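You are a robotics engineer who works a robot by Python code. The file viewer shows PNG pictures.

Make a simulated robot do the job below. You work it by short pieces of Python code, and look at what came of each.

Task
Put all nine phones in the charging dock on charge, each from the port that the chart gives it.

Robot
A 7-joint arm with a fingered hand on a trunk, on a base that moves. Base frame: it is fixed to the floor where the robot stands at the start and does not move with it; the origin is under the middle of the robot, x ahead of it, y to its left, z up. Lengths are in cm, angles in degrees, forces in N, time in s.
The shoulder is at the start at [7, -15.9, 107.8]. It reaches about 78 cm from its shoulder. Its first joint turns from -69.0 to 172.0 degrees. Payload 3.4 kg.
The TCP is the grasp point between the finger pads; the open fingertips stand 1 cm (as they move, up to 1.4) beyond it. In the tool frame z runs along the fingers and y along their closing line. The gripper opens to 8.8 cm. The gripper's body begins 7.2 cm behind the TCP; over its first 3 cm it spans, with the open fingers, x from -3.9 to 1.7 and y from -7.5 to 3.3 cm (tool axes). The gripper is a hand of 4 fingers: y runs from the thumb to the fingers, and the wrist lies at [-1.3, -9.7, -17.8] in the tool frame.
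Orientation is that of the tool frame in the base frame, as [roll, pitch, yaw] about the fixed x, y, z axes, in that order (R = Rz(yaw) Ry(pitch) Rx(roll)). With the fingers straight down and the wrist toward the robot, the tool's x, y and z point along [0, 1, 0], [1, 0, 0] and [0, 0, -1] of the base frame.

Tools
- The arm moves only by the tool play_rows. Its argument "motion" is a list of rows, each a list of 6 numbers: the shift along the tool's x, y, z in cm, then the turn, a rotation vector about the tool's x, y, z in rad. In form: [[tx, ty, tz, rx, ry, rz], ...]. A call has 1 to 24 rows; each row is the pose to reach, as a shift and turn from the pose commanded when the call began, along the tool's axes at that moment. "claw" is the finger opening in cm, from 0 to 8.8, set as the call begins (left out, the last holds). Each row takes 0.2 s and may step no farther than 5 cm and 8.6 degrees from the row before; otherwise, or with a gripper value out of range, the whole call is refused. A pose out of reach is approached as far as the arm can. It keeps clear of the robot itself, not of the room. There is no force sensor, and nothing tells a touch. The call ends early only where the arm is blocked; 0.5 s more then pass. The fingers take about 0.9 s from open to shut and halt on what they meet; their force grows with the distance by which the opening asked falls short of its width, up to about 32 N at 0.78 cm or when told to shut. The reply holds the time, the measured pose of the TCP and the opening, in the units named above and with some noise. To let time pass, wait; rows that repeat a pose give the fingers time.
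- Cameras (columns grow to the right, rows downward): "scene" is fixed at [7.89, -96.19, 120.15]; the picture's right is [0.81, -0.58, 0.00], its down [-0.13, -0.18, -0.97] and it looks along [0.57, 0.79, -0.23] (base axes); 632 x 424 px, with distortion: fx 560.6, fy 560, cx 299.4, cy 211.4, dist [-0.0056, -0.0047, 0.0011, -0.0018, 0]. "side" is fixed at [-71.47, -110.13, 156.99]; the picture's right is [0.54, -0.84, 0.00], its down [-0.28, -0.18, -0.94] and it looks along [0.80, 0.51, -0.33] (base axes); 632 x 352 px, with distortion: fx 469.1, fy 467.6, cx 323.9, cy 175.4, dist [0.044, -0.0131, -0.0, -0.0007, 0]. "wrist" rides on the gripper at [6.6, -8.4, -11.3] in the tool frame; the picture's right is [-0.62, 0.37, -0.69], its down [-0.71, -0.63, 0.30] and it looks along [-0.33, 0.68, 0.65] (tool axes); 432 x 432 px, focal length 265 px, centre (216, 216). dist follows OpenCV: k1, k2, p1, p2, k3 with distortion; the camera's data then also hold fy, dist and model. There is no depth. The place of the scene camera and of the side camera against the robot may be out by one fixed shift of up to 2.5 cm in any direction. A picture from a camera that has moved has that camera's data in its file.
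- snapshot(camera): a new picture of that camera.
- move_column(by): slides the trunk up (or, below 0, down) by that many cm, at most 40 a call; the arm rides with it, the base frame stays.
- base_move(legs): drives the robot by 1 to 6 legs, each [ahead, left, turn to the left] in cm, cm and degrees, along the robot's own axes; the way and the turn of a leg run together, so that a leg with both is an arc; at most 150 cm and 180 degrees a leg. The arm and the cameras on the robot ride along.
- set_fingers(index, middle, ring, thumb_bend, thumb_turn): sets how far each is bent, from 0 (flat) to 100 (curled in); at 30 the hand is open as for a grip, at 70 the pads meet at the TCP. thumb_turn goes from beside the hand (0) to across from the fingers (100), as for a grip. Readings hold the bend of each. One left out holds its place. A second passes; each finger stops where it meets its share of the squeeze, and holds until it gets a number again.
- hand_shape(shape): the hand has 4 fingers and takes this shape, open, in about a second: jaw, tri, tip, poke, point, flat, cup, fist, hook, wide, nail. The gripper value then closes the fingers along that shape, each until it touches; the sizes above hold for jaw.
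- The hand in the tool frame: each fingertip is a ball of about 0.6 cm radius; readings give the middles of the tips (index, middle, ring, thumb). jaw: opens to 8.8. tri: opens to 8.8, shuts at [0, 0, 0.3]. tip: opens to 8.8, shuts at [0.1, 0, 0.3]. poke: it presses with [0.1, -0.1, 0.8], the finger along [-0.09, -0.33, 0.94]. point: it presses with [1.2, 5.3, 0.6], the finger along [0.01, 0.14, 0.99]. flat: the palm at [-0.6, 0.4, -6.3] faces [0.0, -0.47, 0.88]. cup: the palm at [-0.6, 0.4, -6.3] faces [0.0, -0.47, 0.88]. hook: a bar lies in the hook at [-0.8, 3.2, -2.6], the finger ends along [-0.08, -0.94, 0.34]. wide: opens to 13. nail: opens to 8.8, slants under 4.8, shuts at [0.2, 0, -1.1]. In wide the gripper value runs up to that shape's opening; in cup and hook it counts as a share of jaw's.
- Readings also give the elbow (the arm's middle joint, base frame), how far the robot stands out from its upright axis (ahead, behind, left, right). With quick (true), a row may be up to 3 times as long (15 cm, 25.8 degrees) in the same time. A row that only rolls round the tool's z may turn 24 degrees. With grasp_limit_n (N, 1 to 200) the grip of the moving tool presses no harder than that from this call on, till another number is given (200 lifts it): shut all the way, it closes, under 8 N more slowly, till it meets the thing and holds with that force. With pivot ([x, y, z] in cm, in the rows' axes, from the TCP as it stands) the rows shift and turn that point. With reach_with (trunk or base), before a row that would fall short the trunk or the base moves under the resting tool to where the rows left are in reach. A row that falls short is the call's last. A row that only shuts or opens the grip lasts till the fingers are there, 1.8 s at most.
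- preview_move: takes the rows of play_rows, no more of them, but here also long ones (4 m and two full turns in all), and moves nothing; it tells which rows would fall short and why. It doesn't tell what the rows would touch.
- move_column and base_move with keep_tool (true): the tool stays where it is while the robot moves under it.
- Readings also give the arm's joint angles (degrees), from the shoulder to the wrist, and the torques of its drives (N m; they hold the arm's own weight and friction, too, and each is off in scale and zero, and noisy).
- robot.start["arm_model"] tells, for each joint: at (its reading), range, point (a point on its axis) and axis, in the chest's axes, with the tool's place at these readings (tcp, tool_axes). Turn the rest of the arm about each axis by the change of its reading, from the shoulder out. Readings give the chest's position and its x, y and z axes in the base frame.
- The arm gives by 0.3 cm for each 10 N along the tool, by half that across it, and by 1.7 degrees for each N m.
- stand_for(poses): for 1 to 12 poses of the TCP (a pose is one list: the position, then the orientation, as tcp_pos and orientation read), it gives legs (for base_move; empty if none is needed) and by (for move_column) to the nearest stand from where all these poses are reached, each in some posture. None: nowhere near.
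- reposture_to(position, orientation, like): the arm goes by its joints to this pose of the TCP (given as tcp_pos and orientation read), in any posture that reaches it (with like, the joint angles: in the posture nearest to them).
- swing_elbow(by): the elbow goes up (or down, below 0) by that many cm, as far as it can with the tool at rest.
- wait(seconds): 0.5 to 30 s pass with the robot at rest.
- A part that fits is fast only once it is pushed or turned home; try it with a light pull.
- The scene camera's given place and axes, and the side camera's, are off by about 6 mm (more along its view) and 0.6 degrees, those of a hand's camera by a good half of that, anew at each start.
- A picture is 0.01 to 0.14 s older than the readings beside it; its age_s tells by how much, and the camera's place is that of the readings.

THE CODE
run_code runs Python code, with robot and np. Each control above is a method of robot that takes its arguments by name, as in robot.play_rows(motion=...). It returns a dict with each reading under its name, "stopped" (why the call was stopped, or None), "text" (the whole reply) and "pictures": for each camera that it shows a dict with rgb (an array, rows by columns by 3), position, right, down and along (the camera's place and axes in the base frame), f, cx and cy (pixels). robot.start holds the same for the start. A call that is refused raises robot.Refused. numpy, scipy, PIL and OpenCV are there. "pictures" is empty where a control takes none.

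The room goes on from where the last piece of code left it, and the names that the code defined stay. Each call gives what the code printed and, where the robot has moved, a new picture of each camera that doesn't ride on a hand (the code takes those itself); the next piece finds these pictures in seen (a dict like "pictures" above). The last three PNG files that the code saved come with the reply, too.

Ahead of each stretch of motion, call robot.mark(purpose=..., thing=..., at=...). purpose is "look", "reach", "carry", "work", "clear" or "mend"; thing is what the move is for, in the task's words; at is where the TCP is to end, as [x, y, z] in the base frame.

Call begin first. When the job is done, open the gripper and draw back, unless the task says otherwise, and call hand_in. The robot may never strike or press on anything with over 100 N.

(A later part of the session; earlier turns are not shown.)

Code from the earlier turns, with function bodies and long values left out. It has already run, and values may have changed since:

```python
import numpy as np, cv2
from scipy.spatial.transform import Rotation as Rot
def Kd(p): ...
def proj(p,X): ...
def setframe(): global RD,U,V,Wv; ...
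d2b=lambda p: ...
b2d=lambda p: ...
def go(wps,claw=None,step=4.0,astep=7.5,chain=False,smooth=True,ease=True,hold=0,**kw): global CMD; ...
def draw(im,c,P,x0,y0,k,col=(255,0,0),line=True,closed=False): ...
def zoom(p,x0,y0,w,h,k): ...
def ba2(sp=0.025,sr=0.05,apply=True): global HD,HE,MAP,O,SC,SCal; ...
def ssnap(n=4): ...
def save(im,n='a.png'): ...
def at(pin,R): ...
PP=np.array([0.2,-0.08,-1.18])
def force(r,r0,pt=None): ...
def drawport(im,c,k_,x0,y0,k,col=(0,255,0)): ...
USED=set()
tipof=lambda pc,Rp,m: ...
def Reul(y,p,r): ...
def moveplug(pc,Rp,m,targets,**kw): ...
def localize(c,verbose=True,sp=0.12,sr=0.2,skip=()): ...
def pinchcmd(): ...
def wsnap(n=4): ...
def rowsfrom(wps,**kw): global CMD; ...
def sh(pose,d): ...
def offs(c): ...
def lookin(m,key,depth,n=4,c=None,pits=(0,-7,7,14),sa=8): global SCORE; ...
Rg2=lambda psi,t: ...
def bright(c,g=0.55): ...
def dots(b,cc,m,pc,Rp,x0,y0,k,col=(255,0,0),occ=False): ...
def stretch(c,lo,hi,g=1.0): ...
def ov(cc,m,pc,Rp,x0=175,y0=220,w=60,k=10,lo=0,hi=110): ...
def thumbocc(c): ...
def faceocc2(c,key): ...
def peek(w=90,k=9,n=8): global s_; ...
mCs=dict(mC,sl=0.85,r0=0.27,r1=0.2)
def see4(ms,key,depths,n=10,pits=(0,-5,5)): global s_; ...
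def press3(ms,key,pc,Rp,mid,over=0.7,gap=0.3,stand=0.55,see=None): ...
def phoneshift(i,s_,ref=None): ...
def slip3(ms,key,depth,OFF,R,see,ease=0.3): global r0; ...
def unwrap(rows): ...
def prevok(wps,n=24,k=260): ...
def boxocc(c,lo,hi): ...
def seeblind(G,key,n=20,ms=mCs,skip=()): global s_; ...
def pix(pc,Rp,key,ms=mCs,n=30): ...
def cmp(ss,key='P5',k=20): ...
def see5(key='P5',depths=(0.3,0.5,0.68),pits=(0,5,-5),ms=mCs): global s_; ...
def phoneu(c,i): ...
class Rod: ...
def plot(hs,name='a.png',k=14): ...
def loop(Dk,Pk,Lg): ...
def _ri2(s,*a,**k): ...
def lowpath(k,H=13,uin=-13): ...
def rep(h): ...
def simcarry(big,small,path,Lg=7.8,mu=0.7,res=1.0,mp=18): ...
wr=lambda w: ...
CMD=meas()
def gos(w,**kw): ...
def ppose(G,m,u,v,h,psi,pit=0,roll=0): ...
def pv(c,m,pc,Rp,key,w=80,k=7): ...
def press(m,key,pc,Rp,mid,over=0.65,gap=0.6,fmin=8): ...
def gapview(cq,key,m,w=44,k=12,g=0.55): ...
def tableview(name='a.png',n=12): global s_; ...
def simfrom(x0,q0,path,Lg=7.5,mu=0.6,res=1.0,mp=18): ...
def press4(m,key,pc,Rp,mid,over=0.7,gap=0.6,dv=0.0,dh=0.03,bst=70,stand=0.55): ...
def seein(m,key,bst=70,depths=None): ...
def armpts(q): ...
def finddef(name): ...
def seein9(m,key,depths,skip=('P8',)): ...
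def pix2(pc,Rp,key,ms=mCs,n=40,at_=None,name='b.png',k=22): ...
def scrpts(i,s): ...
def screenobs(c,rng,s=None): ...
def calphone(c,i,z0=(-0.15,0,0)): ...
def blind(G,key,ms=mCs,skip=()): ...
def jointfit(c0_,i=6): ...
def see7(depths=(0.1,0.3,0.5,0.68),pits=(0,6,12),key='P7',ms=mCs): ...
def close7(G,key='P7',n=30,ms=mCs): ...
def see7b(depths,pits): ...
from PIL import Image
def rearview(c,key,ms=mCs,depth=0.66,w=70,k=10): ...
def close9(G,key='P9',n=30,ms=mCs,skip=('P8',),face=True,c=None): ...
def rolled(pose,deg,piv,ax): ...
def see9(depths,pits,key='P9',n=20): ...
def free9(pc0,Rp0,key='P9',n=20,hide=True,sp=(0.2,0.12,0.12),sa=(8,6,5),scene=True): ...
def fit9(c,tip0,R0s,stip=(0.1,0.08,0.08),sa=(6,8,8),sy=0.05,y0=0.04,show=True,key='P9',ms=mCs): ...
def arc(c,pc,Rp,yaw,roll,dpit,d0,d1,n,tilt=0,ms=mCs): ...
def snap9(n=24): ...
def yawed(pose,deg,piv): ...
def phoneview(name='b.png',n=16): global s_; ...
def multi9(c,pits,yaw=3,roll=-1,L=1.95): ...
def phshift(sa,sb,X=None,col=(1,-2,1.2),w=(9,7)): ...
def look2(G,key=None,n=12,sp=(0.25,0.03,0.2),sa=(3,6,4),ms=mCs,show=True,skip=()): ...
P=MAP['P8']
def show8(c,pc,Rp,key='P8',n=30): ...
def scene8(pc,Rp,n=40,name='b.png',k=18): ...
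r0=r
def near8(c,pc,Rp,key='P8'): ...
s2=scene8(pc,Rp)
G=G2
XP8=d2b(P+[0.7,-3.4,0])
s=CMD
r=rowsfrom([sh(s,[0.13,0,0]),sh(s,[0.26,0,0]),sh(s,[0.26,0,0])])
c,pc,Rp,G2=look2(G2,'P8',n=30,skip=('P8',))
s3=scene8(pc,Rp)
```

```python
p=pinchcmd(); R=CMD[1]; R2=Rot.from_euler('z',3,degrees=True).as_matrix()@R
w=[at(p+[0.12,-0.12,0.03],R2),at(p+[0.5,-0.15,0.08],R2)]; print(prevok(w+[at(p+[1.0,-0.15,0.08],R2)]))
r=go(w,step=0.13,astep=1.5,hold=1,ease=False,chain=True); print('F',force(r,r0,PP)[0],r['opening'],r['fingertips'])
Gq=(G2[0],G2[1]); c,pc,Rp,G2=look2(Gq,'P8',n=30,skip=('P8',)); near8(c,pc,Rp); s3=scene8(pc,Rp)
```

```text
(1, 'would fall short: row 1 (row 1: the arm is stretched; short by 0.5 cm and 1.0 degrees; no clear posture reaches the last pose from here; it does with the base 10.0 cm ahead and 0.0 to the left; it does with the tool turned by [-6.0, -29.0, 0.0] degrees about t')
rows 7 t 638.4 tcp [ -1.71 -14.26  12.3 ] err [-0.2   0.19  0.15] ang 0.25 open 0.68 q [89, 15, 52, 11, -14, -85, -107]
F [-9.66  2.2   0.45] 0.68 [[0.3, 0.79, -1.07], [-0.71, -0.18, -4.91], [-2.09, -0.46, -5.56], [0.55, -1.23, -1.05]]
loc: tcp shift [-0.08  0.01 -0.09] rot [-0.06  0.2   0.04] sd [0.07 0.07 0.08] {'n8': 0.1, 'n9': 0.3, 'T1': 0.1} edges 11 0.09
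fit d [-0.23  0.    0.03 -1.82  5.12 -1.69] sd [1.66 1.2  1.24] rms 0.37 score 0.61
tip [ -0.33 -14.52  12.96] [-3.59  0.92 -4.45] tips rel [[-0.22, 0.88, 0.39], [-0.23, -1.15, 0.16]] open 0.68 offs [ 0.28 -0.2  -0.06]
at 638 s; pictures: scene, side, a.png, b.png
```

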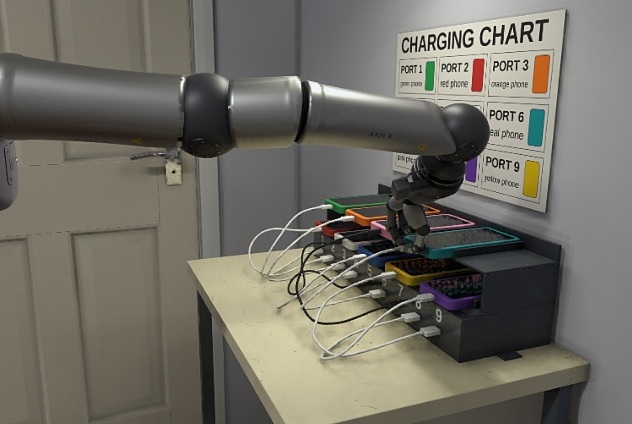

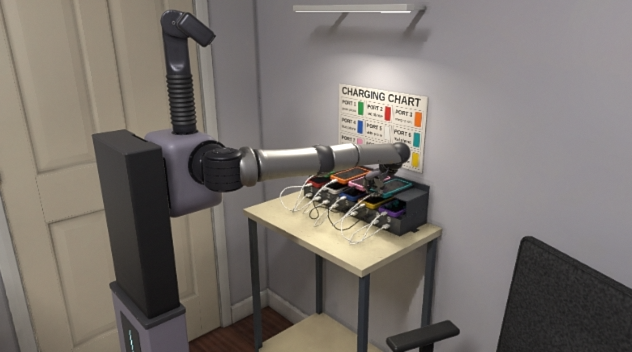

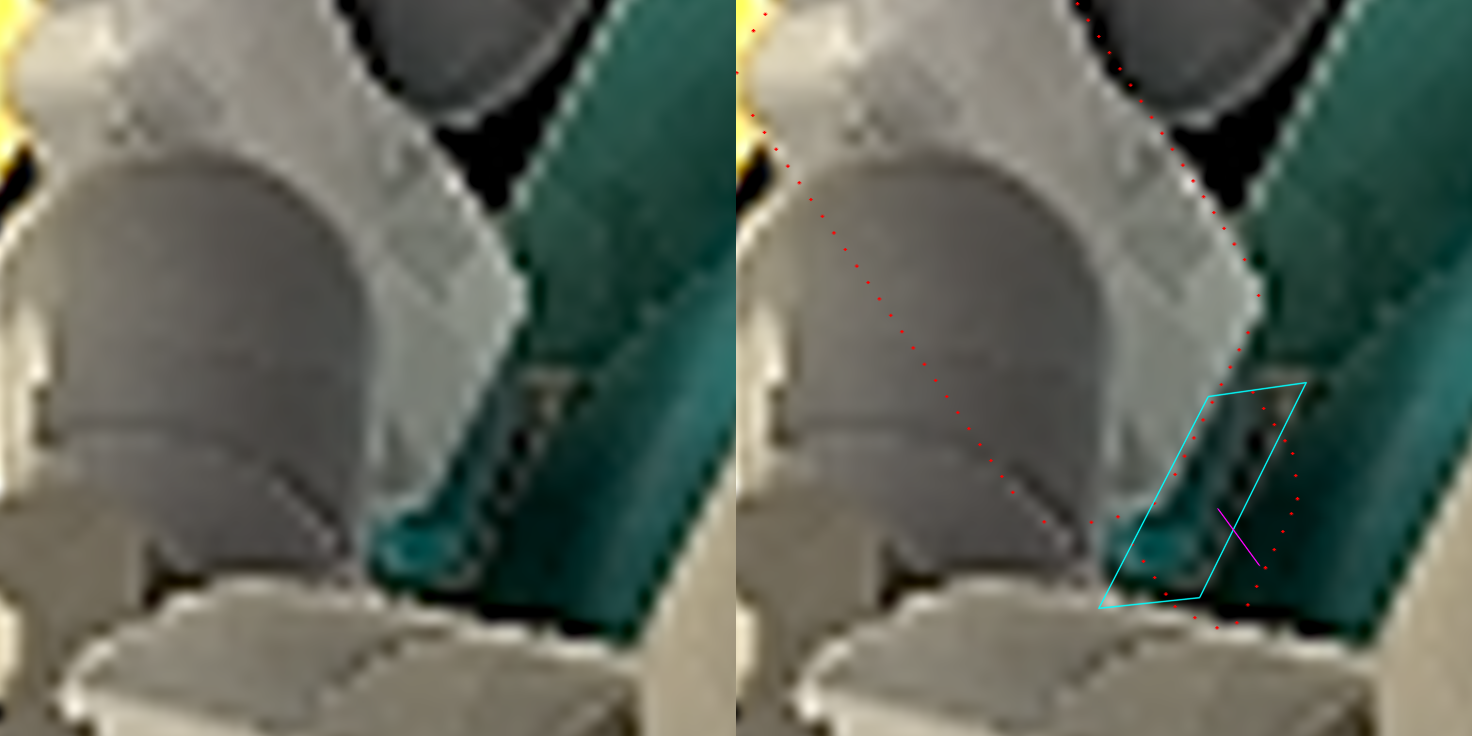

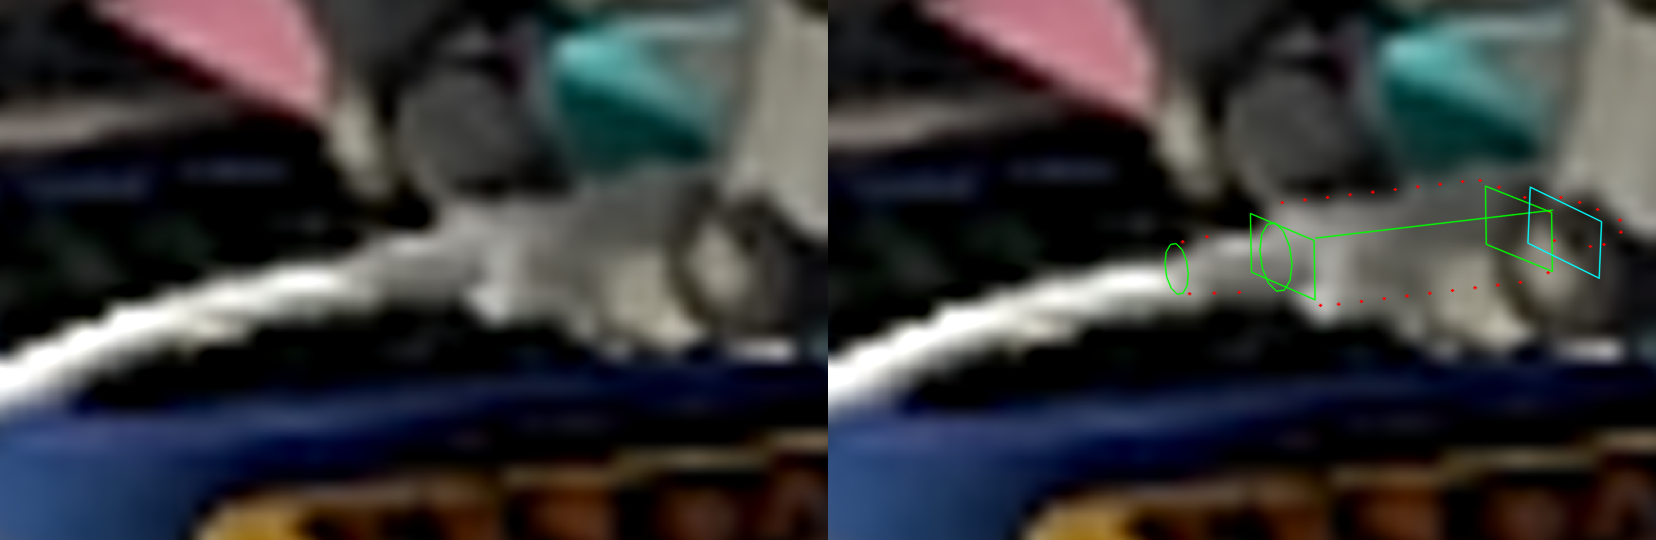

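```python
s=CMD; mt2=np.array([0.4,-0.22,-0.9]); m0=s[0]+s[1]@mt2
def pose8(d,tw,tl):
    R=Rot.from_euler('z',tw,degrees=True).as_matrix()@Rot.from_rotvec(-V*np.radians(tl)).as_matrix()@s[1]; return (m0+RD@np.array(d)-R@mt2,R)
for tw,tl in ((2,4),(2,5),(2,6),(0,4)):
    print(tw,tl,prevok([pose8([0.2,-0.15,0],tw,tl),pose8([0.75,-0.17,0],tw,tl)],k=120))
wr=lambda p:b2d(p[0]+p[1]@np.array([-1.3,-9.7,-17.8])); shd=np.array([-57.8,-13,34.2])
print(np.linalg.norm(wr(s)-shd),[round(np.linalg.norm(wr(pose8([0.75,-0.17,0],tw,tl))-shd),2) for tw,tl in ((2,4),(2,5),(2,6),(0,4))])
```

```text
2 4 (1, 'every row is in reach')
2 5 (1, 'every row is in reach')
2 6 (2, 'every row is in reach')
0 4 (1, 'every row is in reach')
57.50651426390412 [np.float64(57.46), np.float64(57.18), np.float64(56.89), np.float64(57.12)]
at 638 s; pictures: scene, side
```

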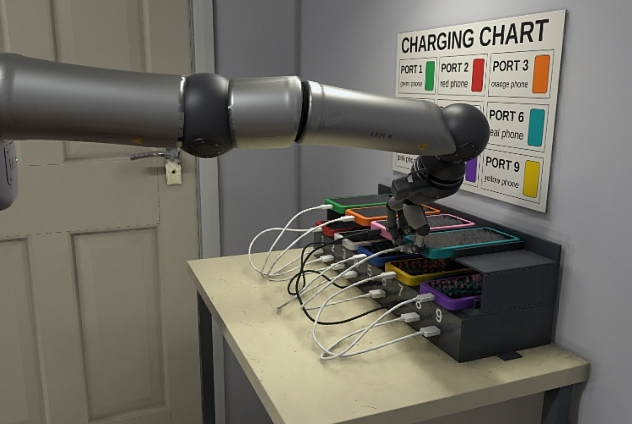

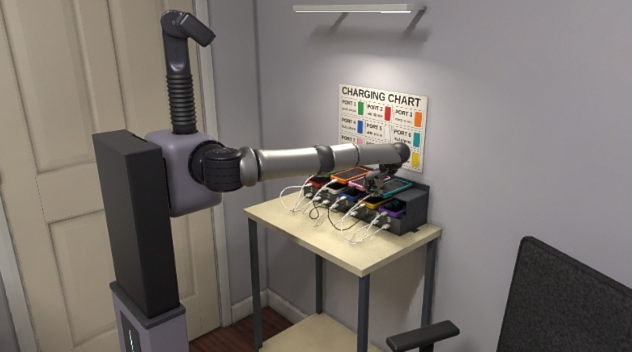

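```python
w=[pose8(np.array([0.2,-0.17,0])*f,2*f,4.5*f) for f in (0.25,0.5,0.75,1,1)]
r=rowsfrom(w,claw=0,grasp_limit_n=27); print('F',force(r,r0,PP)[0],r['opening'],r['fingertips'],r['joint angles'])
def see8(depths=(0.3,0.45,0.65),pits=(0,5)):
    c=localize(wsnap(24),sr=0.3,skip=('P8',)); c['occ']=[thumbocc(c)]; c=faceocc2(c,'P8'); c,pc,Rp,G_=lookin(mCs,'P8',list(depths),c=c,pits=pits); x,R=c['pose']; T=x+c['tips'][[0,3]]@R.T
    print('tips',b2d(T).round(2).tolist(),'rel',((T-pc)@Rp).round(2).tolist(),'offs',offs(c)); uw=proj(c,pc+Rp[:,0]*0.4)[0]; x0,y0=int(uw[0]-33),int(uw[1]-33); o_=ov(c,mCs,pc,Rp,x0=x0,y0=y0,w=66,k=11,hi=190); drawport(o_[726:],c,'P8',x0,y0,11,(0,255,255)); save(np.hstack([o_[:726],o_[726:]])); return c,pc,Rp
c,pc,Rp=see8(); s3=scene8(pc,Rp)
```

```text
F [-8.72  3.55 -2.85] 0.57 [[0.25, 0.93, -1.0], [-0.71, -0.18, -4.91], [-2.09, -0.46, -5.56], [0.47, -1.1, -1.08]] [95.4, 21.8, 48.7, 28.7, -12.6, -75.0, -109.3]
loc: tcp shift [-0.16  0.15 -0.01] rot [-0.05  0.02 -0.34] sd [0.07 0.08 0.07] {'n8': 0.2, 'n9': 0.6, 'T1': 0.0} edges 19 0.17
depth 0.69 tip [  0.07 -14.47  12.93] ypr [-2.21  6.49  1.34] rear [ -2.75 -14.36  12.61] score 0.50
tips [[-1.94, -13.49, 13.12], [-1.98, -15.53, 13.15]] rel [[-0.25, 0.91, 0.4], [-0.21, -1.13, 0.48]] offs [ 0.16 -0.23  0.01]
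at 640 s; pictures: scene, side, a.png, b.png
```

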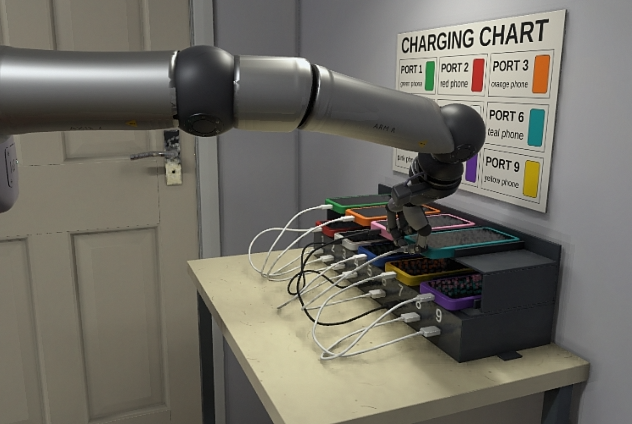

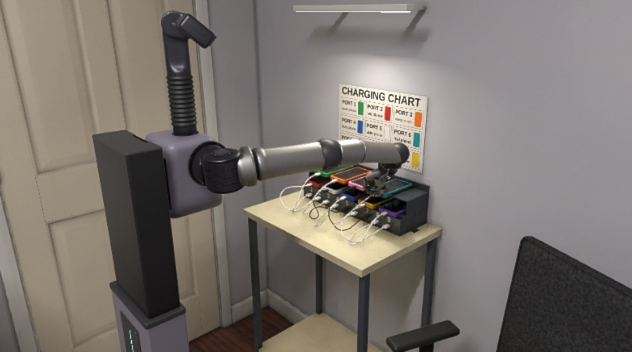

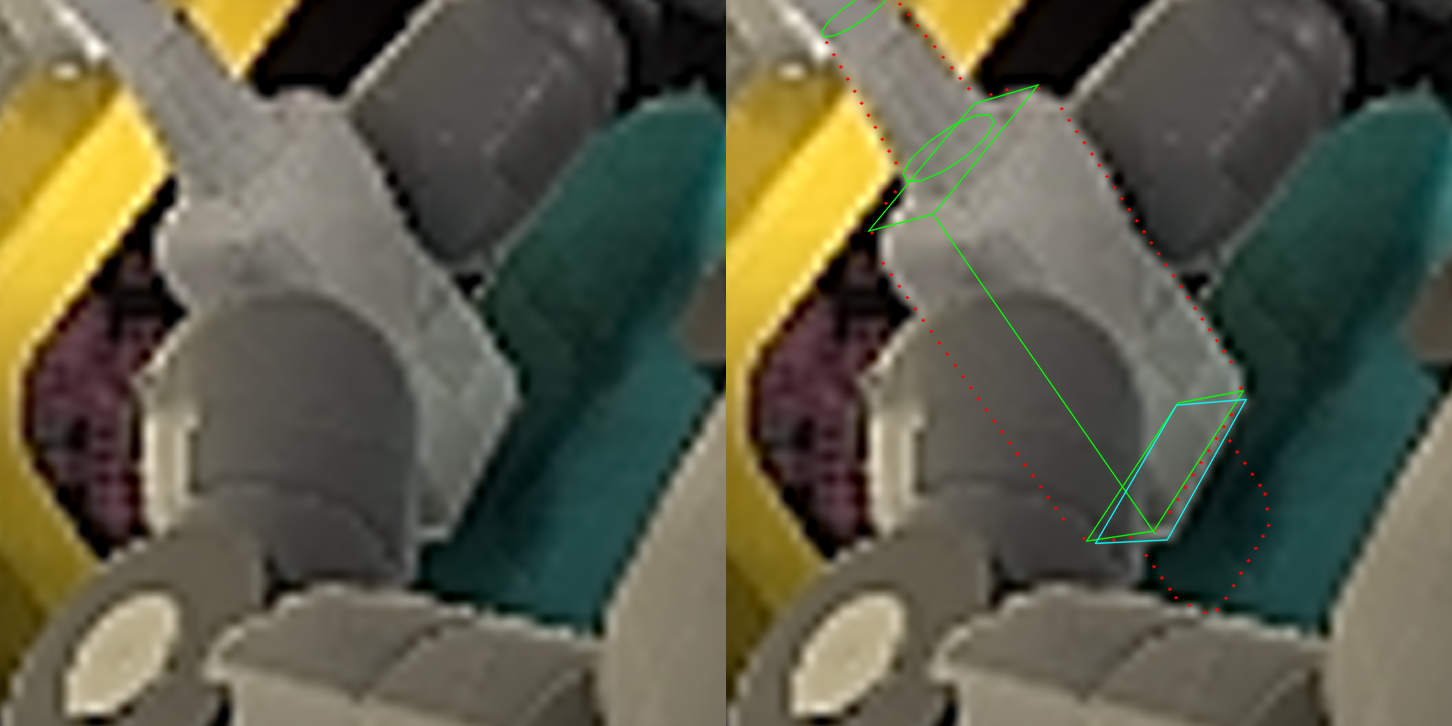

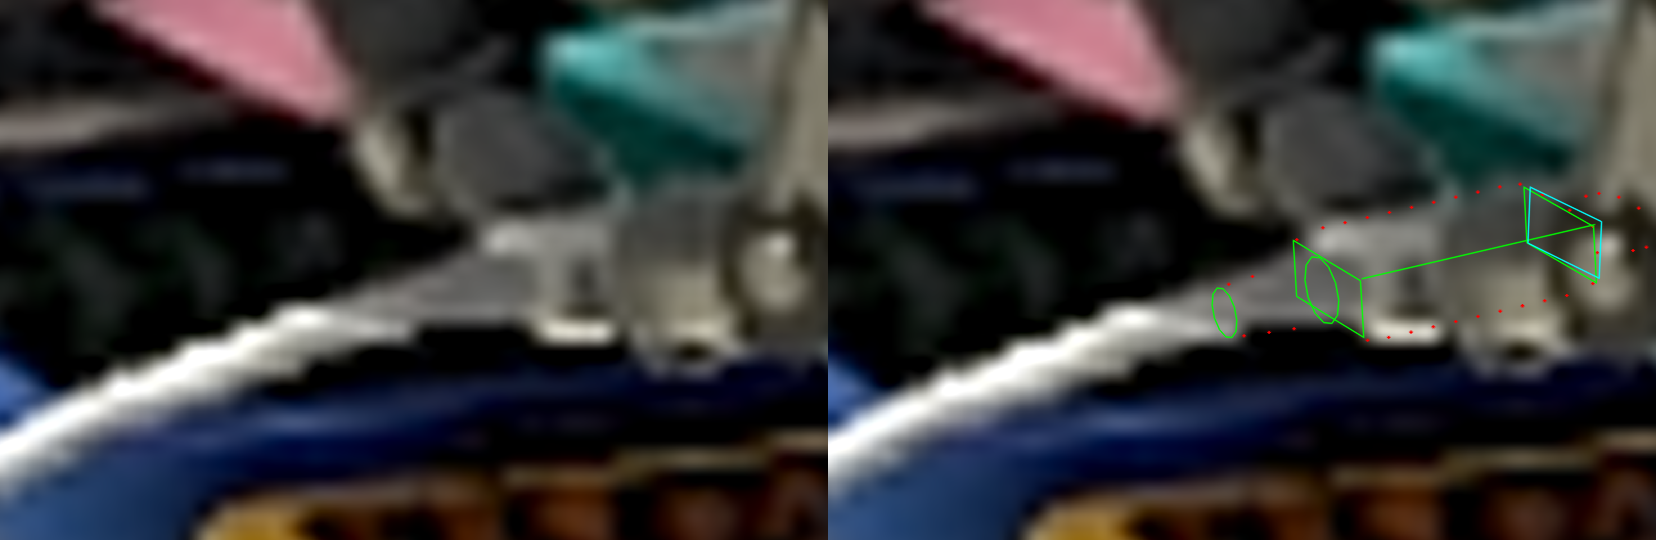

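```python
s=CMD; w=[sh(s,np.array([0.27,0.04,0.14])*f) for f in (0.35,0.7,1,1)]; print(prevok(w[-1:]))
r=rowsfrom(w); print('F',force(r,r0,PP)[0],r['opening'],r['fingertips'],r['joint angles'])
c,pc,Rp=see8((0.6,0.72)); s3=scene8(pc,Rp)
```

```text
(1, 'every row is in reach')
F [-14.85   2.67  -2.3 ] 0.58 [[0.25, 0.93, -1.0], [-0.71, -0.18, -4.91], [-2.09, -0.46, -5.56], [0.47, -1.1, -1.08]] [94.1, 20.2, 49.0, 24.8, -12.3, -77.1, -109.6]
loc: tcp shift [-0.11  0.23 -0.1 ] rot [-0.16 -0.03 -0.1 ] sd [0.07 0.1  0.11] {'n8': 0.3, 'n9': 0.4} edges 21 0.31
depth 0.81 tip [  0.19 -14.44  12.89] ypr [-1.3   1.26  1.9 ] rear [ -2.65 -14.37  12.83] score 0.53
tips [[-1.83, -13.48, 13.24], [-1.86, -15.52, 13.25]] rel [[-0.27, 0.93, 0.36], [-0.26, -1.11, 0.44]] offs [ 0.32 -0.2   0.04]
at 641 s; pictures: scene, side, a.png, b.png
```

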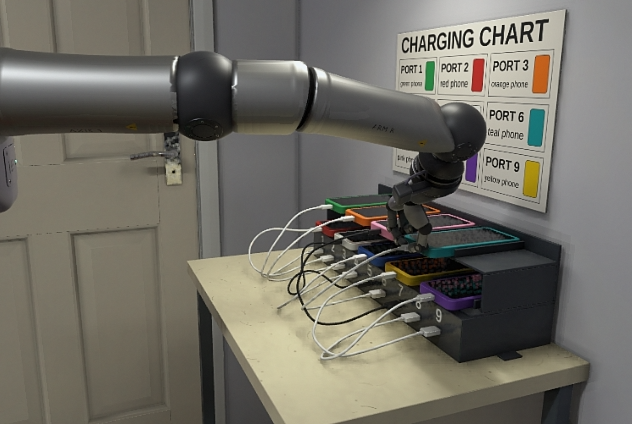

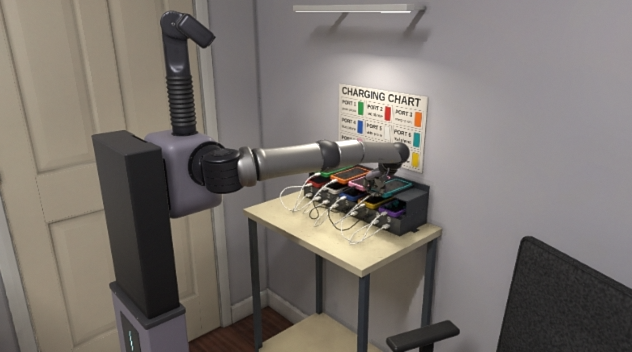

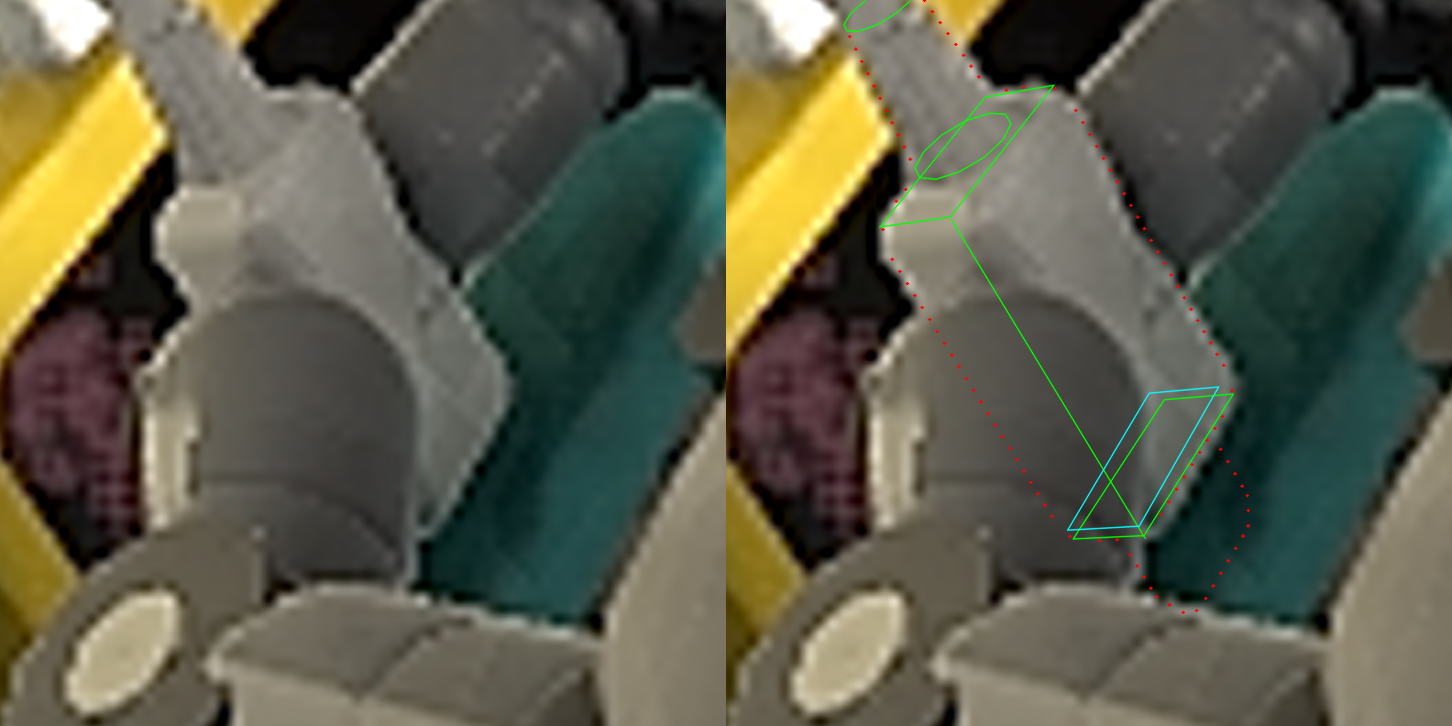

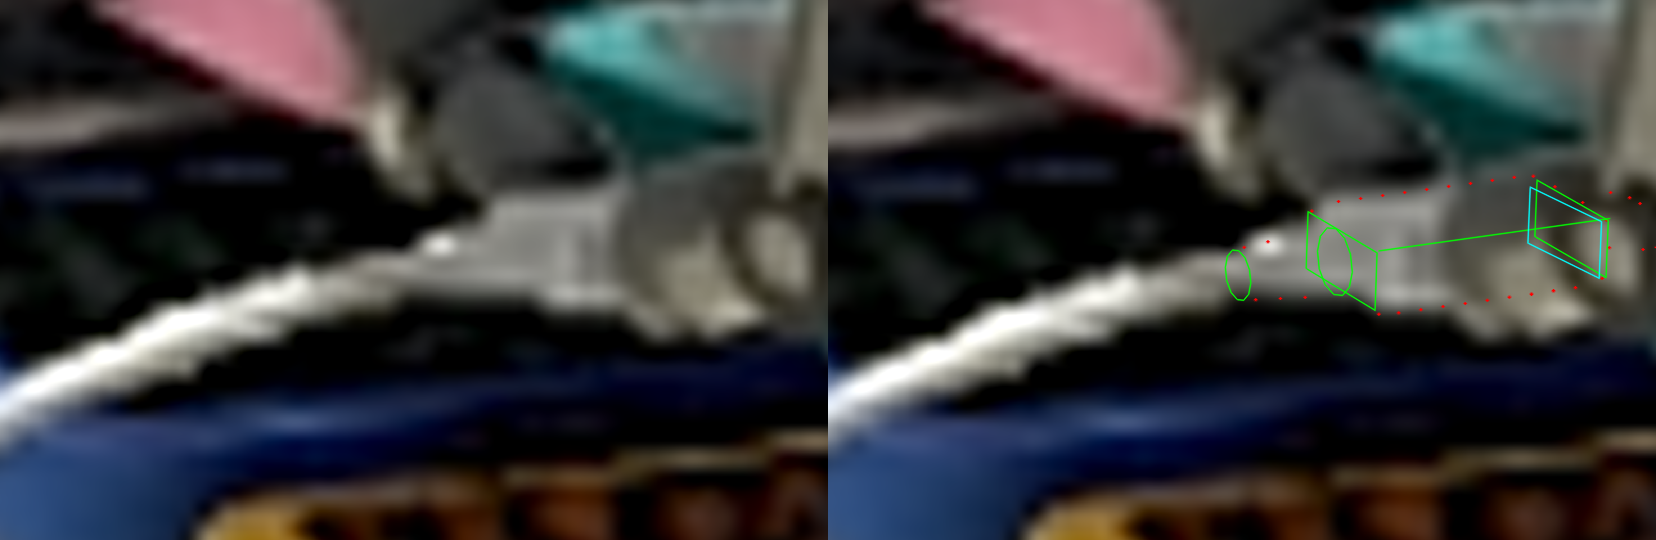

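```python
s=CMD
rowsfrom([sh(s,[-0.32,0.06,-0.02]),sh(s,[-0.62,0.12,-0.04])])
s=CMD; r=rowsfrom([s,sh(s,[-0.2,0,0]),sh(s,[-0.4,0,0]),sh(s,[-0.4,0,0])],claw=0,grasp_limit_n=5); print('pull F',force(r,r0,PP)[0],'open',r['opening'])
c,pc,Rp=see8((0.55,0.7)); s3=scene8(pc,Rp); phshift(s2,s3,X=XP8+1.0*U,col=(-2,1.2,1.0),w=(6,7))
```

```text
pull F [ 0.26  0.24 -1.28] open 0.66
loc: tcp shift [-0.03 -0.02 -0.05] rot [-0.23  0.02 -0.27] sd [0.07 0.09 0.09] {'n8': 0.5, 'n9': 1.0, 'T1': 0.4} edges 14 0.24
depth 0.46 tip [ -0.16 -14.41  12.95] ypr [-0.57  6.02  1.01] rear [ -2.98 -14.39  12.66] score 0.60
tips [[-2.56, -13.59, 13.2], [-2.19, -15.55, 13.32]] rel [[-0.62, 0.81, 0.48], [-0.21, -1.14, 0.6]] offs [-0.05 -0.08  0.01]
px [ 2.02 -0.43  0.94] phone du,dh [0.33 0.02]
at 643 s; pictures: scene, side, a.png, b.png
```

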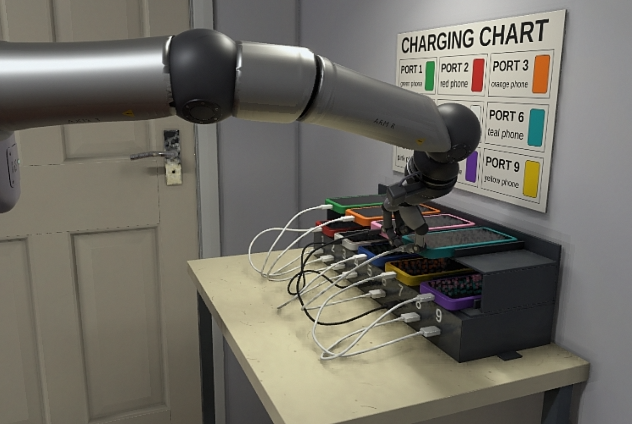

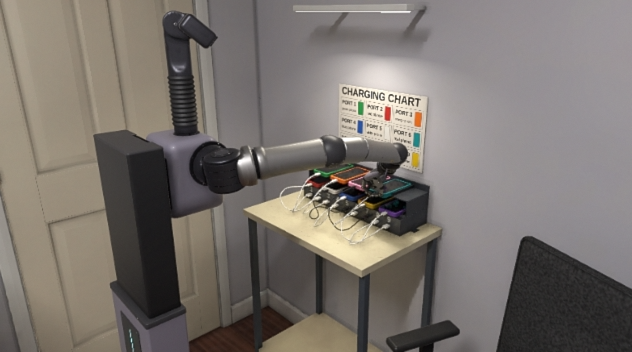

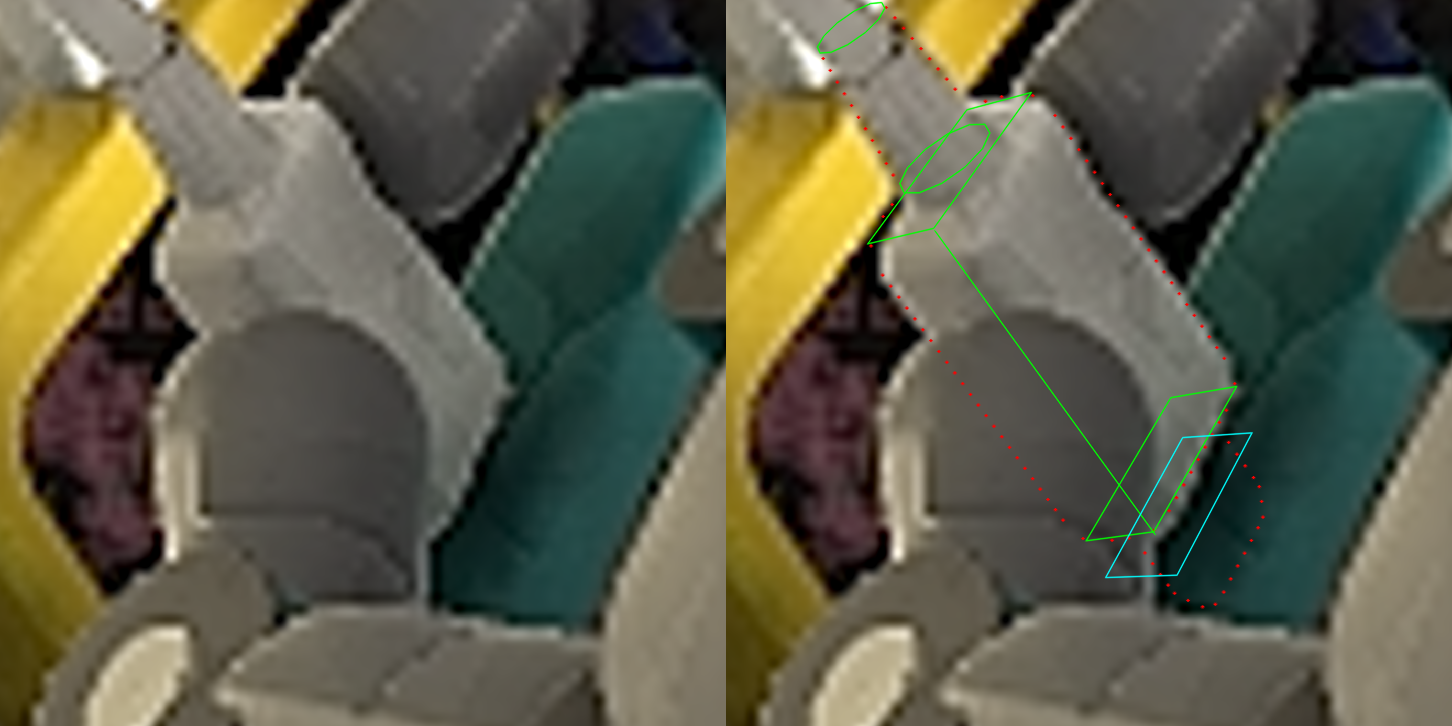

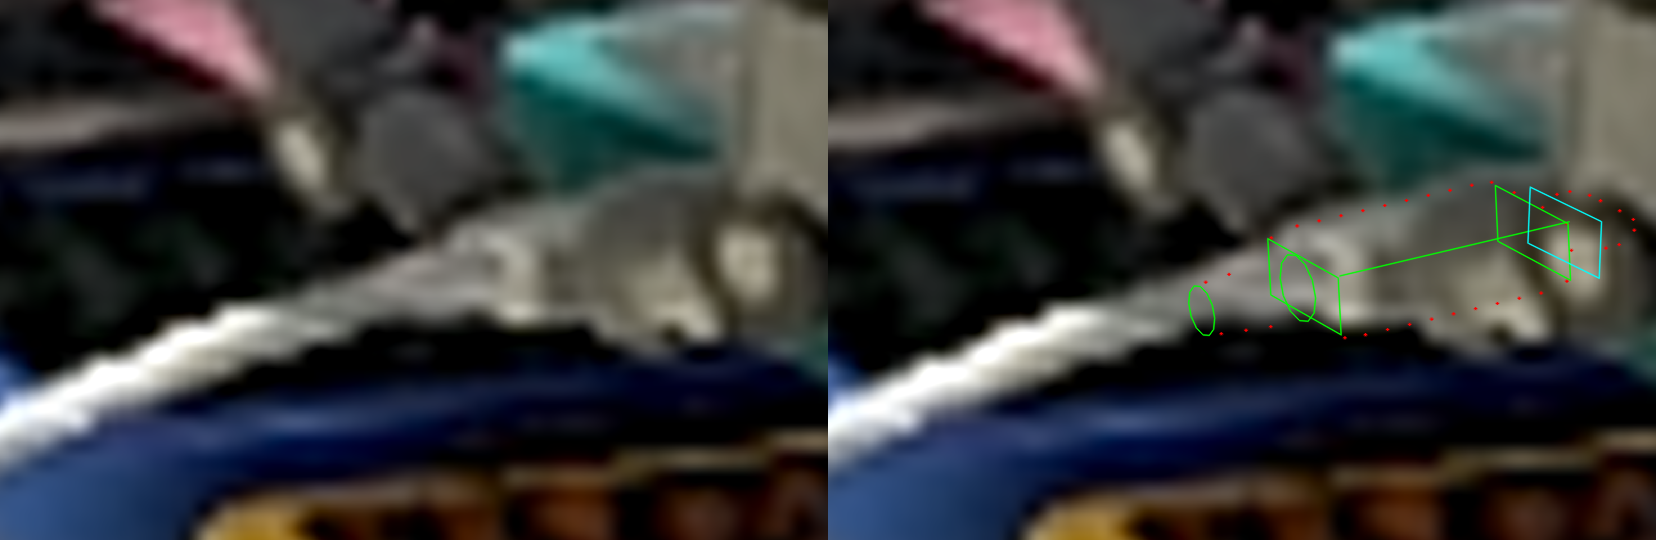

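```python
USED.add('P8'); p=pinchcmd(); R=CMD[1]; print(p)
w=[at(p+[-0.15,0,1.1],R),at(p+[-1.2,-1.2,2.4],Rg2(1,8)),at(p+[-2.5,-3.6,3.0],Rg2(0,6))]
robot.mark(purpose='clear',thing='plug in the teal phone',at=at([-19,-18,21],Rg2(-15,6))[0].tolist())
rowsfrom([CMD],claw=2.2)
r=gos(w,step=1.4,astep=4)
c=wsnap(24); cl=localize(c,sr=0.3)
uw=proj(cl,d2b(P+[-1,0,0]))[0]
save(np.hstack([zoom(stretch(cl,5,220,0.75),int(uw[0]-45),int(uw[1]-45),90,90,10),np.array(Image.fromarray(c['rgb']).resize((900,900),Image.LANCZOS))]))
```

```text
[ -2.42 -14.56  13.41]
rows 5 t 646.4 tcp [ -4.51 -18.    15.46] err [0.08 0.08 0.2 ] ang 0.20 open 2.12 q [107, 33, 44, 48, -15, -71, -101]
loc: tcp shift [-0.11  0.08 -0.1 ] rot [-0.21  0.14  0.03] sd [0.11 0.11 0.12] {'n9': 0.5, 'T1': 0.2} edges 0
at 646 s; pictures: scene, side, a.png
```

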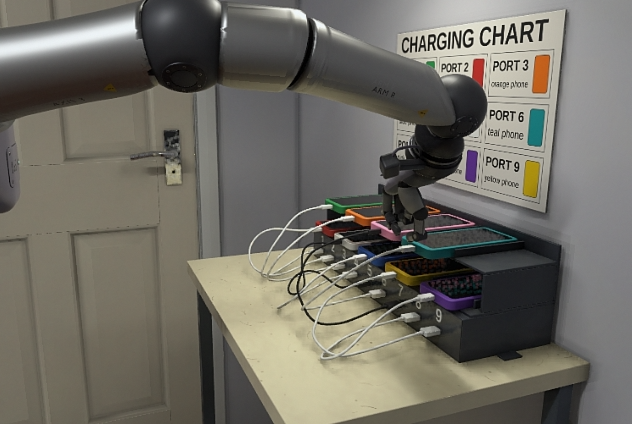

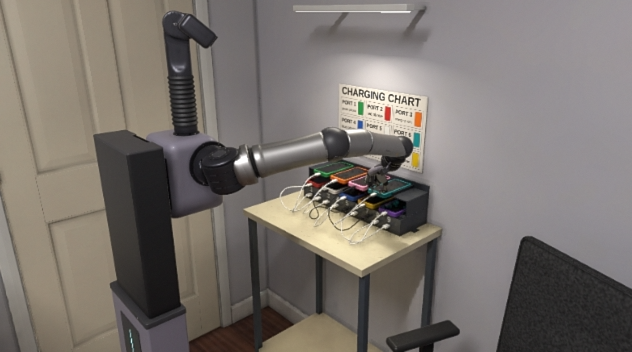

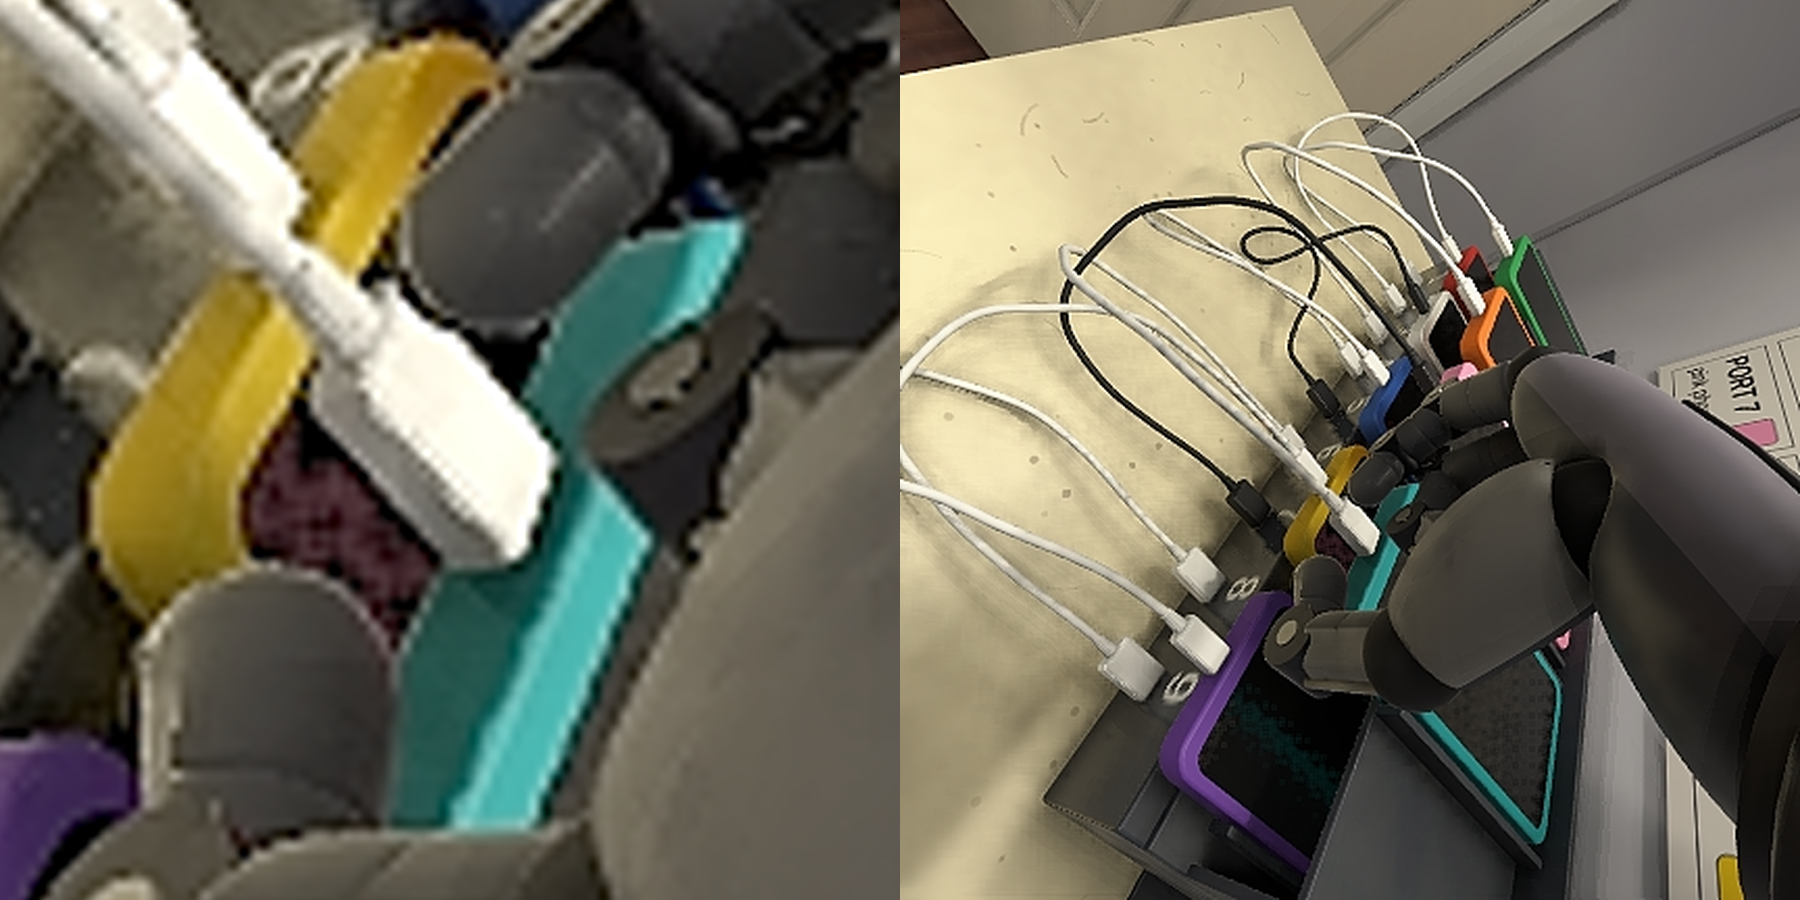

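```python
s_=ssnap(60)
def crop(key,w=34,h=22,k=15,off=(-1,0,0)):
    u_=proj(s_,d2b(MAP[key]+off))[0]; im=zoom(stretch(s_,5,230,0.75),int(u_[0]-w/2),int(u_[1]-h/2),w,h,k); im=np.ascontiguousarray(im); cv2.putText(im,key,(5,22),0,0.8,(255,0,0),2); return im
save(np.vstack([np.hstack([crop('P%d'%(3*i+j+1)) for j in range(3)]) for i in range(3)]))
save(np.vstack([np.hstack([crop('D%d'%(3*i+j+1)) for j in range(3)]) for i in range(3)]),'b.png')
save(zoom(bright(s_,0.8),235,175,300,200,5),'c.png')
```

```text
at 646 s; pictures: a.png, b.png, c.png
```

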